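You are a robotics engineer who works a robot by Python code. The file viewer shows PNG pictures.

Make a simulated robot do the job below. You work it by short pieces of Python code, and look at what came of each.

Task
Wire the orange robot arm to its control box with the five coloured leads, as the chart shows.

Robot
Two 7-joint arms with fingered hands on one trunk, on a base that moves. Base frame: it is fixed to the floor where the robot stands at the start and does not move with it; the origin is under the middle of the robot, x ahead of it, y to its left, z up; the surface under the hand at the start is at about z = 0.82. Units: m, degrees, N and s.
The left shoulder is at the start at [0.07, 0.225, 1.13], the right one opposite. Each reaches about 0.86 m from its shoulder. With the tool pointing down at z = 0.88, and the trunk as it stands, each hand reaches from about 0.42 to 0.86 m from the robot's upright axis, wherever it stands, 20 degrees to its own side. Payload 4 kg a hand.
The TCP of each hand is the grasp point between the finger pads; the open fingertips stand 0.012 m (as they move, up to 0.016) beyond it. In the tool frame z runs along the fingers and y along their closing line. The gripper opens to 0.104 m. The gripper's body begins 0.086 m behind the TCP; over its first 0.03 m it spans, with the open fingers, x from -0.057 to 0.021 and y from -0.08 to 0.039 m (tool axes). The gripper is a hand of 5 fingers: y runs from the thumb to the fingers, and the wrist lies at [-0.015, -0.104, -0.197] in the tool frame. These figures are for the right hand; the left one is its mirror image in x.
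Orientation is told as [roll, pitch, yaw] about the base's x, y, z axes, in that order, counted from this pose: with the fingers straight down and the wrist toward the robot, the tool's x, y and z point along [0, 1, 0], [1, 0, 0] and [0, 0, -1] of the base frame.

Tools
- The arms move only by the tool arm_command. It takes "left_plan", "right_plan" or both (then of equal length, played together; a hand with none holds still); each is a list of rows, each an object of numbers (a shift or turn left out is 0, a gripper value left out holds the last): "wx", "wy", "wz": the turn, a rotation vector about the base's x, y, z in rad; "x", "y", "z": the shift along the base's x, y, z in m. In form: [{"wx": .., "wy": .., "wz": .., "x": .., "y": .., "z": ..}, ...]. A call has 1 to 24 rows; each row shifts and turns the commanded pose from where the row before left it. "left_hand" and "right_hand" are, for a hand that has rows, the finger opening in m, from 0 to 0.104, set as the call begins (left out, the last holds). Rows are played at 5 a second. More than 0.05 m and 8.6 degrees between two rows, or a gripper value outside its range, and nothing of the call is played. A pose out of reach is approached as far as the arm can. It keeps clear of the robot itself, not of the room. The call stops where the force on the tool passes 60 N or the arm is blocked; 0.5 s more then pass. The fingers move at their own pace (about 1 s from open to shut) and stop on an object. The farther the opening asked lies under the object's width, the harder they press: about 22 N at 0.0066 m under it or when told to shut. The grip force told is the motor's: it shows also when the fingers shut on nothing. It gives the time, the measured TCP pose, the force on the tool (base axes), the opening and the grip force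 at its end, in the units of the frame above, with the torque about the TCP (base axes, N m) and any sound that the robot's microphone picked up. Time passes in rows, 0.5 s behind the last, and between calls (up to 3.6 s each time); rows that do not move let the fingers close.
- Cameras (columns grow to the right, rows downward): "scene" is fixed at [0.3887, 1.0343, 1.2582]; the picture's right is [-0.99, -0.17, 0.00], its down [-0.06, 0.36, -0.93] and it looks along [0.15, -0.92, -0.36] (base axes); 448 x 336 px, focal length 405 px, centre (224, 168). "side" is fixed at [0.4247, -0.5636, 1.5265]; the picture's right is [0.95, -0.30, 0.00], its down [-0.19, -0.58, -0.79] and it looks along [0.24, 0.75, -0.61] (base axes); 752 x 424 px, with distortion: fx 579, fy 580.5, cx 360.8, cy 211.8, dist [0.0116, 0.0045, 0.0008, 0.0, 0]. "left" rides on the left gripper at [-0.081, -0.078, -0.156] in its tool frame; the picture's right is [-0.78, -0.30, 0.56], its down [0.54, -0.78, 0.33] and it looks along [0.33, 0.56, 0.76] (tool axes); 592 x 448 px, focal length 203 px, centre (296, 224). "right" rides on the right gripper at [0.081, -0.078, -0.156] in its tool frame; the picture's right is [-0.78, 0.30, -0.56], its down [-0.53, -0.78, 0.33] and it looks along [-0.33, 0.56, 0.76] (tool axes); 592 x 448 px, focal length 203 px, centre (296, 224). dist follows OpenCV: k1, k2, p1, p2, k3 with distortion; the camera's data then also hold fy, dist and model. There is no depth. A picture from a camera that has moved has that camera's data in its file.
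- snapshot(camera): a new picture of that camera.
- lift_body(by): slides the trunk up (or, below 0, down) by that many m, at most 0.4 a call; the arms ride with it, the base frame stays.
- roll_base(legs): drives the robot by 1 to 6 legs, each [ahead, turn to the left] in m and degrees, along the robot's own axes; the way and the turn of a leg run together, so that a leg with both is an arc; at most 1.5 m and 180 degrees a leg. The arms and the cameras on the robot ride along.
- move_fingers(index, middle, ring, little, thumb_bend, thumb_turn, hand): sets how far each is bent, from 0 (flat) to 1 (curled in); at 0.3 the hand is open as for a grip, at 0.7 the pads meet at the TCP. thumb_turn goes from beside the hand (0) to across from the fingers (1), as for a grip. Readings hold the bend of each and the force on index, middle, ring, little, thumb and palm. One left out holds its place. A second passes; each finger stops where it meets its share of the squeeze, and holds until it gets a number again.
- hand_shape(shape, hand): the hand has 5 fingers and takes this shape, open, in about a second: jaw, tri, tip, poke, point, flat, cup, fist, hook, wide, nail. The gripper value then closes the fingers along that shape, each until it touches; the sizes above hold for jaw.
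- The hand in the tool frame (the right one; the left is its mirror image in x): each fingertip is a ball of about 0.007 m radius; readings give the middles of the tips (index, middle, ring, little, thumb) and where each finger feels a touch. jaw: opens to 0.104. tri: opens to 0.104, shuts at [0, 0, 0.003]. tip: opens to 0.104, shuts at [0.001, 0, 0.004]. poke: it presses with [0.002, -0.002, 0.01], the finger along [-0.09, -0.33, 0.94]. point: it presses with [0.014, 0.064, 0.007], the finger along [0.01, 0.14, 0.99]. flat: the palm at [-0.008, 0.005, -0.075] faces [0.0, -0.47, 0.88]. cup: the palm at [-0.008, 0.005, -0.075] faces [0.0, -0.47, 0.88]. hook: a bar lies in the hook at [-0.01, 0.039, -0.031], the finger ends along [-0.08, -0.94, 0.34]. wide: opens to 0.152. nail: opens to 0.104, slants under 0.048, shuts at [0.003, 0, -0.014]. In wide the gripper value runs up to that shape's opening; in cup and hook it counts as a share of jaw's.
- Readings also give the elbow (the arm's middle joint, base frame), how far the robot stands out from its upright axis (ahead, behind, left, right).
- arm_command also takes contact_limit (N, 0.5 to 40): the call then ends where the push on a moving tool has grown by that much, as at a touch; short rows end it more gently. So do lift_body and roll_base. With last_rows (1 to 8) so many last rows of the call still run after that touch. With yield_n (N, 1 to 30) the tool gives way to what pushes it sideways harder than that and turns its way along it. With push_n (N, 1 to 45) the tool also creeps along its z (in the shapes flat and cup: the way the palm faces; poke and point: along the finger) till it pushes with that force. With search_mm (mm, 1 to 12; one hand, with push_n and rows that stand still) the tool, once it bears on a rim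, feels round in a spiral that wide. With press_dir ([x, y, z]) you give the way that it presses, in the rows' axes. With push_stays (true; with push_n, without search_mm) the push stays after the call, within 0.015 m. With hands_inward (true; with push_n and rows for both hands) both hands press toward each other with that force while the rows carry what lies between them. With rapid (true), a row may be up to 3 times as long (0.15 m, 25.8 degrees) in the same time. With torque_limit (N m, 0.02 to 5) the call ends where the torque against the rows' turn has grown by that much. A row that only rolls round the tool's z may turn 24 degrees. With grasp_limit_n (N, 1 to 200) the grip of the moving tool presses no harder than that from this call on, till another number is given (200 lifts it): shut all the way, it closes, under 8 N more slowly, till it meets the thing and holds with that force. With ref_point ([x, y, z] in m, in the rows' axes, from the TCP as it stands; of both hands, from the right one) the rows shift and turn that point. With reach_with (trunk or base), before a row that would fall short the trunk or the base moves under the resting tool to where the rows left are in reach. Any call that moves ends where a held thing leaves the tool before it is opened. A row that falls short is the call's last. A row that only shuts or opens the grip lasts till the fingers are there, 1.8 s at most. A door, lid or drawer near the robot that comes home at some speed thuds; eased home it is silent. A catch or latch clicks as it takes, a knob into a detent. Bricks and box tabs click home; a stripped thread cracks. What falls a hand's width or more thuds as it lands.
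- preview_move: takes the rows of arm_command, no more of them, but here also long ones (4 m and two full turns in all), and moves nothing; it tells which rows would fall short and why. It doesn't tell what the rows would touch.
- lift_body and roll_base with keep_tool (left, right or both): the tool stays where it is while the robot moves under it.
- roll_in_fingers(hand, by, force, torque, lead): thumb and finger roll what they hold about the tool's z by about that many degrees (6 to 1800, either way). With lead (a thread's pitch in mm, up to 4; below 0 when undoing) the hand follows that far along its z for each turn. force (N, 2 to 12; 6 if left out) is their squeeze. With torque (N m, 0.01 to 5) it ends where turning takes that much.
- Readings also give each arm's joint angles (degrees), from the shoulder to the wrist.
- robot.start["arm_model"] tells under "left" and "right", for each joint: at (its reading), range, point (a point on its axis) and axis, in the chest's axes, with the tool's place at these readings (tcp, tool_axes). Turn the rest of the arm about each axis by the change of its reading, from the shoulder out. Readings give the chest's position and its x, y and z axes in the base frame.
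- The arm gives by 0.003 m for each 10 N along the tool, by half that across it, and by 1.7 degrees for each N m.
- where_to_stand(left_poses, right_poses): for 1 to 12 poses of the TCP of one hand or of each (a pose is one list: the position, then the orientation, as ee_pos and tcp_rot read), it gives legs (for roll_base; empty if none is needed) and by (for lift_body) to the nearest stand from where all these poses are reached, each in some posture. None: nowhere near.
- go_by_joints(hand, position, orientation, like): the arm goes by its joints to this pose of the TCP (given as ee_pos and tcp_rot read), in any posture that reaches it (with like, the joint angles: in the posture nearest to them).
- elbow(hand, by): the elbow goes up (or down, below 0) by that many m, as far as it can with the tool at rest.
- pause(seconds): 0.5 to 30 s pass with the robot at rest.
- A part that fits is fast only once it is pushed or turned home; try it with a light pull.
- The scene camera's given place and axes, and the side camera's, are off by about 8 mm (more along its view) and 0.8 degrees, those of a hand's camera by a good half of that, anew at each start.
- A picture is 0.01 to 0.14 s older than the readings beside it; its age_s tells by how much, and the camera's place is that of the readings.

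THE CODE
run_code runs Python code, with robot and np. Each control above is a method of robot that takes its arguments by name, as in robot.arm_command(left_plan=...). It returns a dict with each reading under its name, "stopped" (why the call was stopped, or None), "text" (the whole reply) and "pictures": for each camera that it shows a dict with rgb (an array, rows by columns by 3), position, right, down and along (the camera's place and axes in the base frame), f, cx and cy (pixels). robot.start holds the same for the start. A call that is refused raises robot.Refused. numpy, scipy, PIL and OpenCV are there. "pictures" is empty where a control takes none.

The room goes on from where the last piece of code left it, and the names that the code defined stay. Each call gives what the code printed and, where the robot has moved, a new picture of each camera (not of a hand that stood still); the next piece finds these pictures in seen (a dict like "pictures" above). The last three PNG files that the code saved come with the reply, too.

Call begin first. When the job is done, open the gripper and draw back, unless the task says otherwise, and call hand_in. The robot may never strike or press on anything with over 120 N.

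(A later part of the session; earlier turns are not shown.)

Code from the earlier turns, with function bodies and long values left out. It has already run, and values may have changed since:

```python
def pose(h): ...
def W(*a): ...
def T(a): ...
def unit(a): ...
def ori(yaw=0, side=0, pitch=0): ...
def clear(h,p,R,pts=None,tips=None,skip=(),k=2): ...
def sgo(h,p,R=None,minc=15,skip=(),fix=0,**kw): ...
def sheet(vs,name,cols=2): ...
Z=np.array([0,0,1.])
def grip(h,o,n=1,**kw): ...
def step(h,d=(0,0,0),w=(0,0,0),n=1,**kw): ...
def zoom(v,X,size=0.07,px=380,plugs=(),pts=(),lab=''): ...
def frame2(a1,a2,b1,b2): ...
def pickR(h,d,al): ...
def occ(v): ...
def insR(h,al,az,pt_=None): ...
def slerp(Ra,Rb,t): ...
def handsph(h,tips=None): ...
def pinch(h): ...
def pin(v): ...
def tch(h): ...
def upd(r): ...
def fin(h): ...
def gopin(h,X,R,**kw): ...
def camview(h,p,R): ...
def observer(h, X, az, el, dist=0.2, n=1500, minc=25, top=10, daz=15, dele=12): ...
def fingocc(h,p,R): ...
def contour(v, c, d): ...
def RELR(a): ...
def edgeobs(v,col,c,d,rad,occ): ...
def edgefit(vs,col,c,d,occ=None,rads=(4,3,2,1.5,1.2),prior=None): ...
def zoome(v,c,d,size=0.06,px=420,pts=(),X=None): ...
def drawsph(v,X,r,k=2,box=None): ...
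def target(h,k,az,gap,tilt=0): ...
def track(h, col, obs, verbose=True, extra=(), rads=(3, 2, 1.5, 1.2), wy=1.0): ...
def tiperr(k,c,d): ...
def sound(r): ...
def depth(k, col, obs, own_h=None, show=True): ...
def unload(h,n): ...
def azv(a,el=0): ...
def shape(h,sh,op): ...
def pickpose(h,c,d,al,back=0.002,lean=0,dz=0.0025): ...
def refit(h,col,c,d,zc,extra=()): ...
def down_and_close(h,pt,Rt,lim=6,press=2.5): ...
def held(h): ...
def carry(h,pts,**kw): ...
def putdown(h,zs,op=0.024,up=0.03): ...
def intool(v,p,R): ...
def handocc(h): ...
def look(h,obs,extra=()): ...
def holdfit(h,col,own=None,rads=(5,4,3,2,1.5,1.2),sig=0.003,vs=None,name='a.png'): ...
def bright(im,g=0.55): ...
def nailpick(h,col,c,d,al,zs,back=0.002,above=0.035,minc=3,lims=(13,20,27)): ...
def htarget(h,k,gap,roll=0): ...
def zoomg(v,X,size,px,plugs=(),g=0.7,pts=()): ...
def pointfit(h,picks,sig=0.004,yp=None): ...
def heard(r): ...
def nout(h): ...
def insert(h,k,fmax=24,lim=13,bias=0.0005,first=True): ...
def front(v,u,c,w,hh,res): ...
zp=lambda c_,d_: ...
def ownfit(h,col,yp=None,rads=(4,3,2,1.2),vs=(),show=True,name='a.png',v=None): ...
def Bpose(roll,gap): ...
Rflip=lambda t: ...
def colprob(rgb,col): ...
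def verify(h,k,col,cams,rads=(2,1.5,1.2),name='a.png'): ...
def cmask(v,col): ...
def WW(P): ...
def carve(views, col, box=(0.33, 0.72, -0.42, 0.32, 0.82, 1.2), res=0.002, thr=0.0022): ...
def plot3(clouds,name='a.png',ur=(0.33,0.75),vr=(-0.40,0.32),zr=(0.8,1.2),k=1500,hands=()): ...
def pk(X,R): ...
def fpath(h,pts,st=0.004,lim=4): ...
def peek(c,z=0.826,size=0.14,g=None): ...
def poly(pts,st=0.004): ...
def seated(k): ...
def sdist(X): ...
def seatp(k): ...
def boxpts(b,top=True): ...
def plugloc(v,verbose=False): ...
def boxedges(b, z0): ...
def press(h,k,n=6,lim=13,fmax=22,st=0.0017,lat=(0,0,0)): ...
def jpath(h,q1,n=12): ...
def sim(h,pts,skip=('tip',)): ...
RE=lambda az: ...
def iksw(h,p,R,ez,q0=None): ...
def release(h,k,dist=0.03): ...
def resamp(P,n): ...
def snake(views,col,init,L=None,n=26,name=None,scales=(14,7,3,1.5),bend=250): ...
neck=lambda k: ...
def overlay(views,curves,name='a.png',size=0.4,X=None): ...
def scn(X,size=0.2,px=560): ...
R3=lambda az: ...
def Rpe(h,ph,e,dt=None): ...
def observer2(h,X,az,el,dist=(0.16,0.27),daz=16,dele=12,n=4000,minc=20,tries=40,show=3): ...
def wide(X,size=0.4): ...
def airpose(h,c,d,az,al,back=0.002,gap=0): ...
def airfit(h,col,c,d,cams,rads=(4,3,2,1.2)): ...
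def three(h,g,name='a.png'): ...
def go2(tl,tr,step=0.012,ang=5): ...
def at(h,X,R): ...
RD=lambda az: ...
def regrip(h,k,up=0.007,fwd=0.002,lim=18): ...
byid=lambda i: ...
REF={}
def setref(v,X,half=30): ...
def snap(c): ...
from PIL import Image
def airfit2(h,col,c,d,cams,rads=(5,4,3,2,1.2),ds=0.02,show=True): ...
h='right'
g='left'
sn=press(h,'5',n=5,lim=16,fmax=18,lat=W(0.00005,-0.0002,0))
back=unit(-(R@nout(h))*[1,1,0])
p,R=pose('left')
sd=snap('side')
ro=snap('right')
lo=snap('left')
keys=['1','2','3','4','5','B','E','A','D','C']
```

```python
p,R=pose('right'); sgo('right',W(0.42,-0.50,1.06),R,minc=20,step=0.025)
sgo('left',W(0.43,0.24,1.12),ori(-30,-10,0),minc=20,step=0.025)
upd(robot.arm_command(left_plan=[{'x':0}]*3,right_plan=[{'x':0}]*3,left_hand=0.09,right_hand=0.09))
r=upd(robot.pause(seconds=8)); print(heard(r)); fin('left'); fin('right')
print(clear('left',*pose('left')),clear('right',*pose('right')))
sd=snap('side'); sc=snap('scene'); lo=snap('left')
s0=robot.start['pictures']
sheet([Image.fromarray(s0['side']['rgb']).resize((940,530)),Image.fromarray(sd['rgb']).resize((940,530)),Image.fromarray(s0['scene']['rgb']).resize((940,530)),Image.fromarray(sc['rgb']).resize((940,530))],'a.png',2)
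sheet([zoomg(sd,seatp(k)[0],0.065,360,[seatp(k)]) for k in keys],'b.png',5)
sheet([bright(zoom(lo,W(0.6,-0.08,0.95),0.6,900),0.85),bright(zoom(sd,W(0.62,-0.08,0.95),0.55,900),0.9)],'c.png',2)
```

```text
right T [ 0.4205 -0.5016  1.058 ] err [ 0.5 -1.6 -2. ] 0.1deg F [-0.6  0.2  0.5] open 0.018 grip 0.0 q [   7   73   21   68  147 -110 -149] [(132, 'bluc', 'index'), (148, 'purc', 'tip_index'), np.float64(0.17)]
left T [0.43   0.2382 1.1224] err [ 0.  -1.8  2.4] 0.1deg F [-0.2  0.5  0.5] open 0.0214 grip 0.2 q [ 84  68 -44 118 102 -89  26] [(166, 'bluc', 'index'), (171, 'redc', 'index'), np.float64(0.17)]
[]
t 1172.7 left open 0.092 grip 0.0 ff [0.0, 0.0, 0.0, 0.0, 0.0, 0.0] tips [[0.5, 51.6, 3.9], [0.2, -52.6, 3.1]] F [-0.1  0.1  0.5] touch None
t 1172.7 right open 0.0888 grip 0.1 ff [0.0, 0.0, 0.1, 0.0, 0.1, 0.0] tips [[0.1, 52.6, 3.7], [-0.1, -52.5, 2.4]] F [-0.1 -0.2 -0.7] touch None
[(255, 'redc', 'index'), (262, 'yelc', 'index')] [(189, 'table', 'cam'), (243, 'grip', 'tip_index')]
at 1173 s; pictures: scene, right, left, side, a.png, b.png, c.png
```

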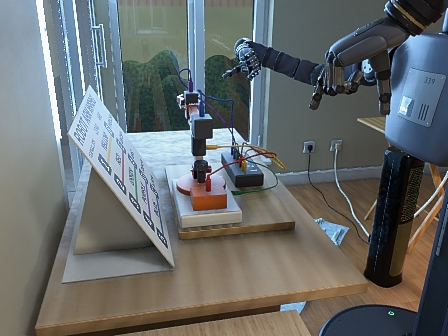

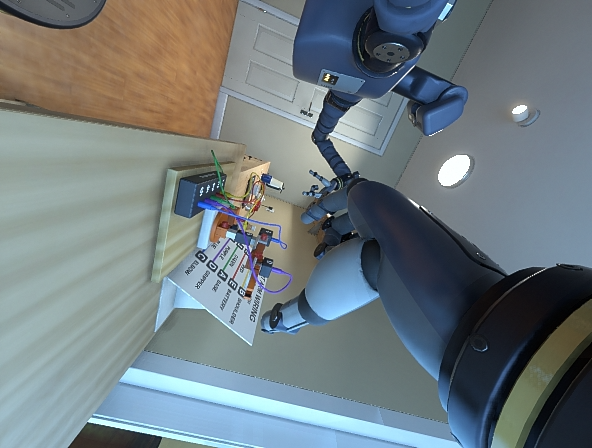

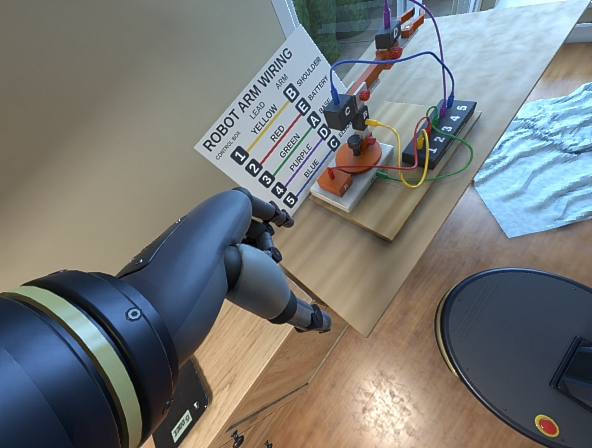

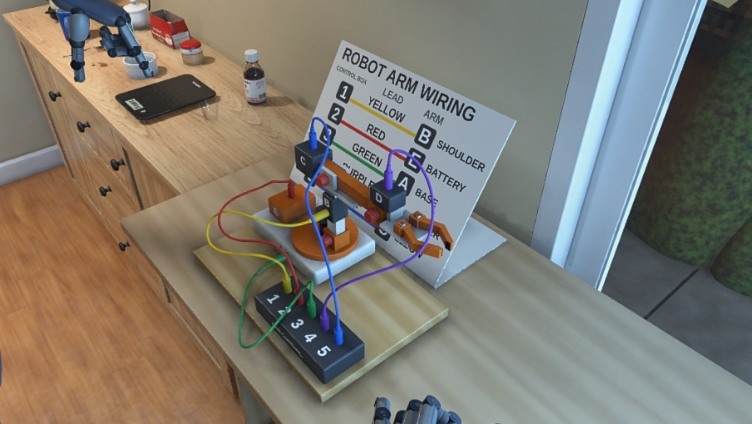

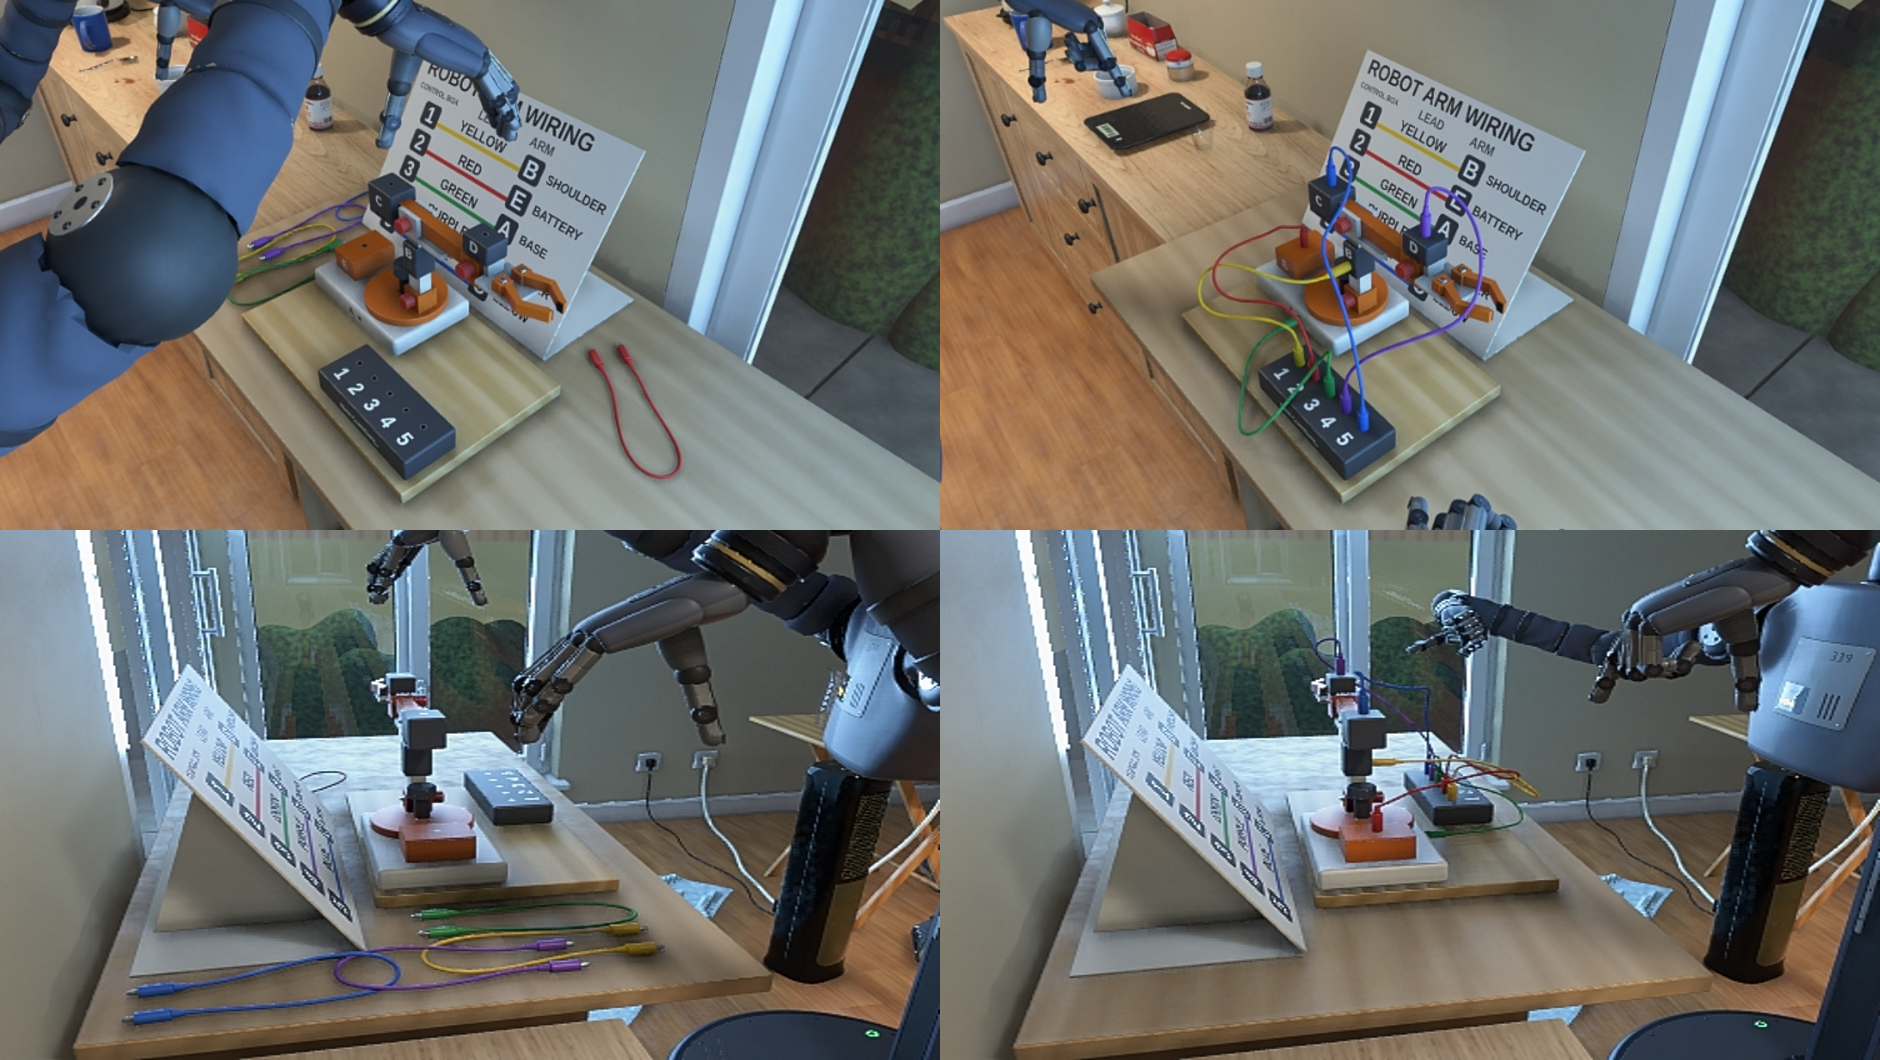

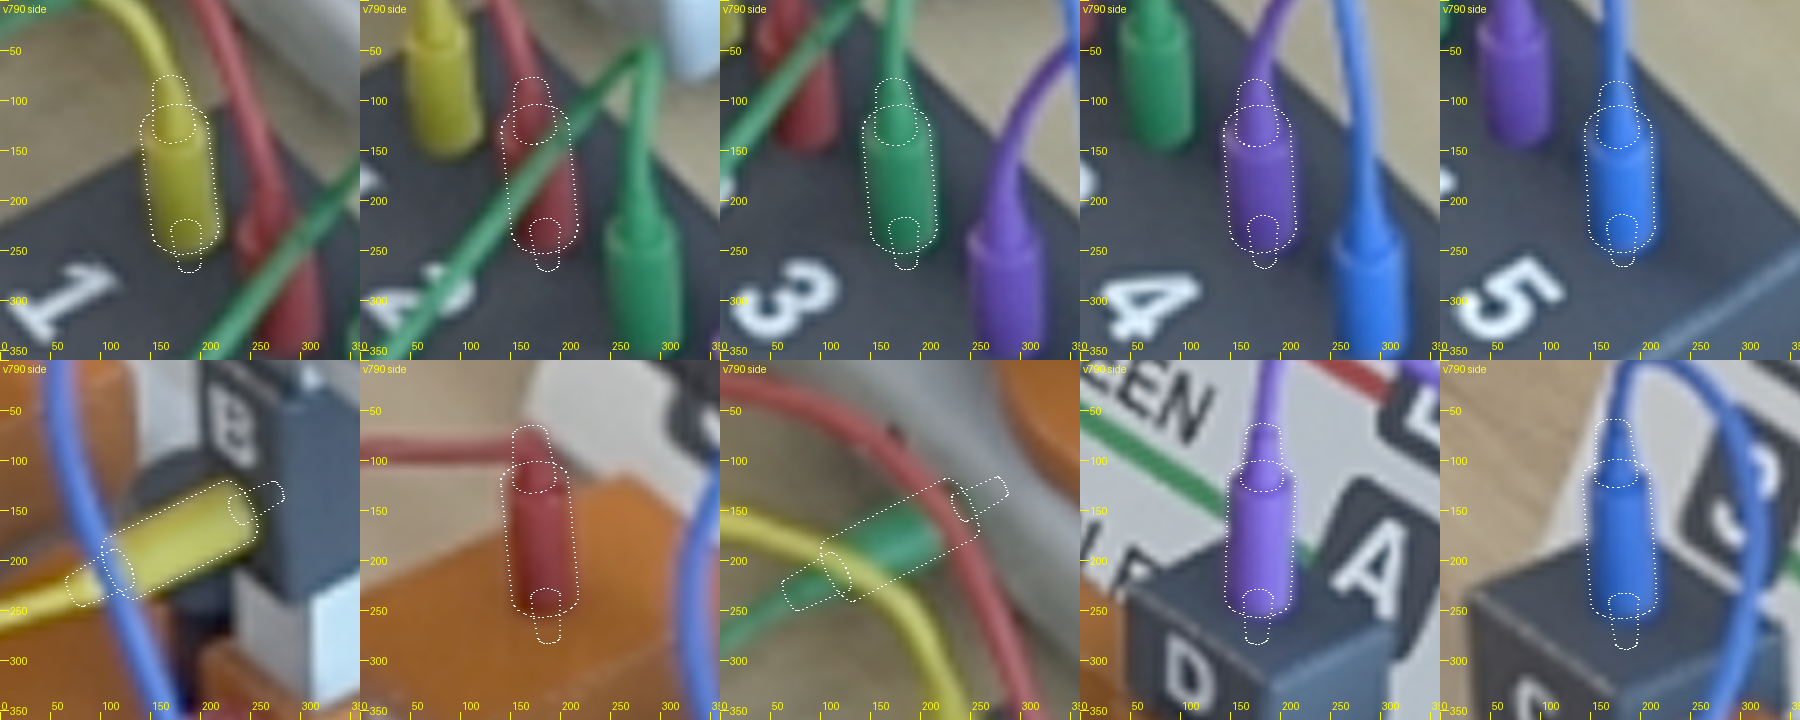

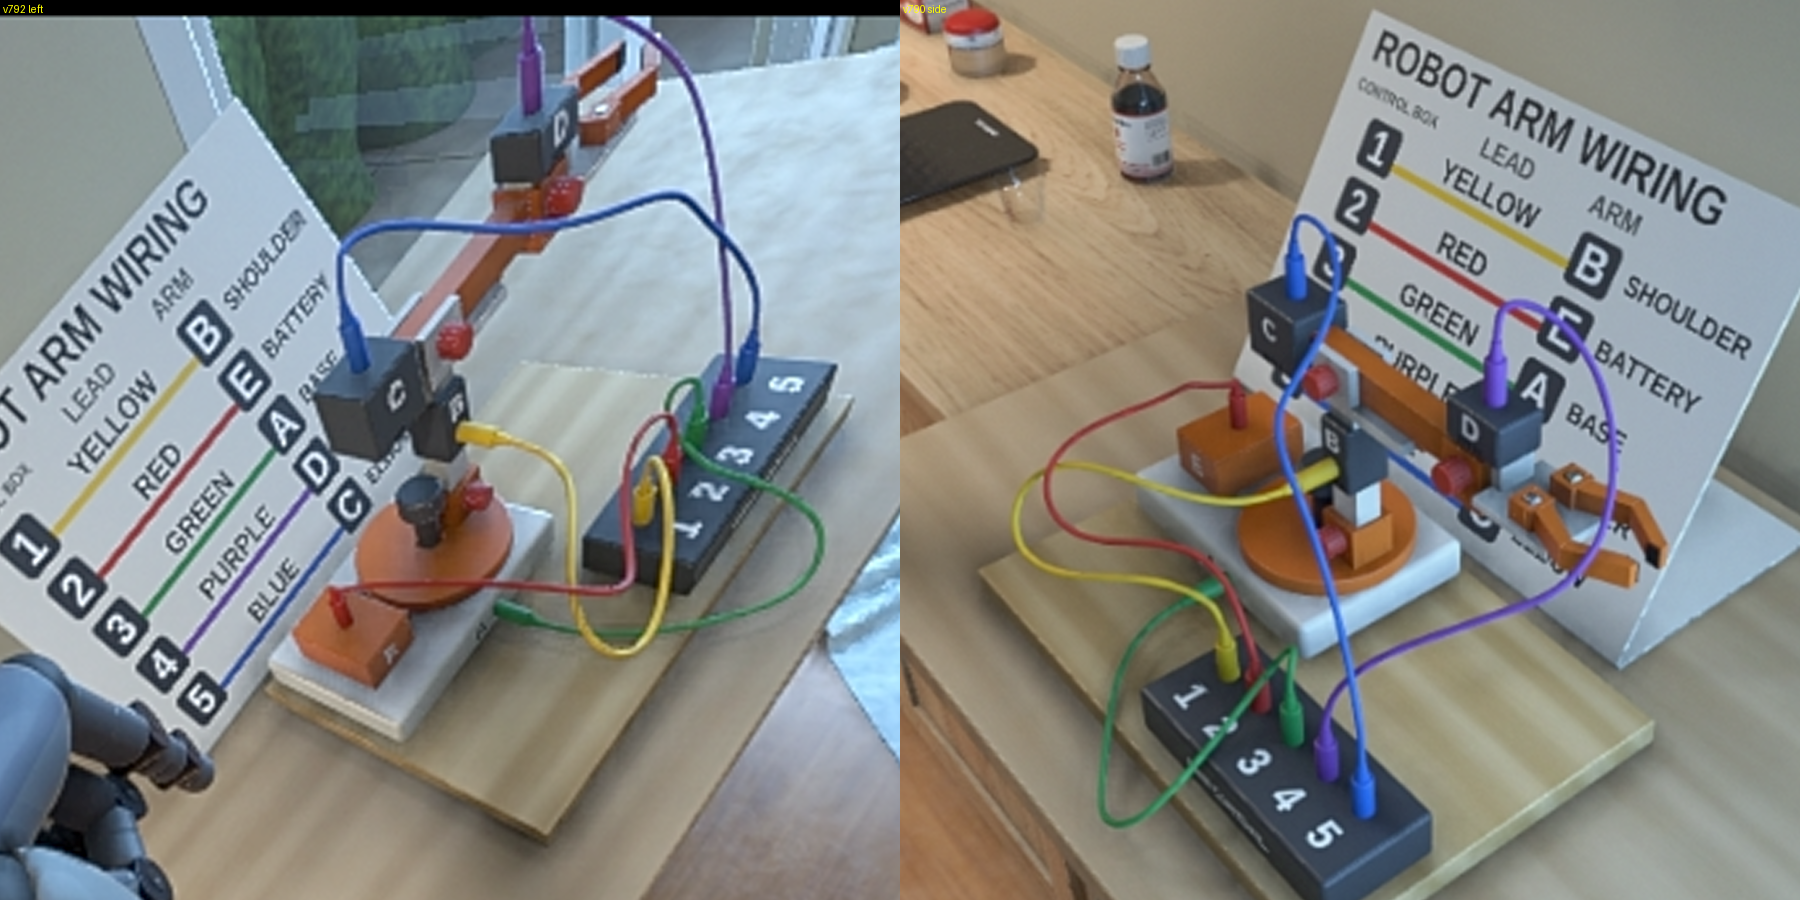

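Request:
hand_in()

```text
Handed in.
```

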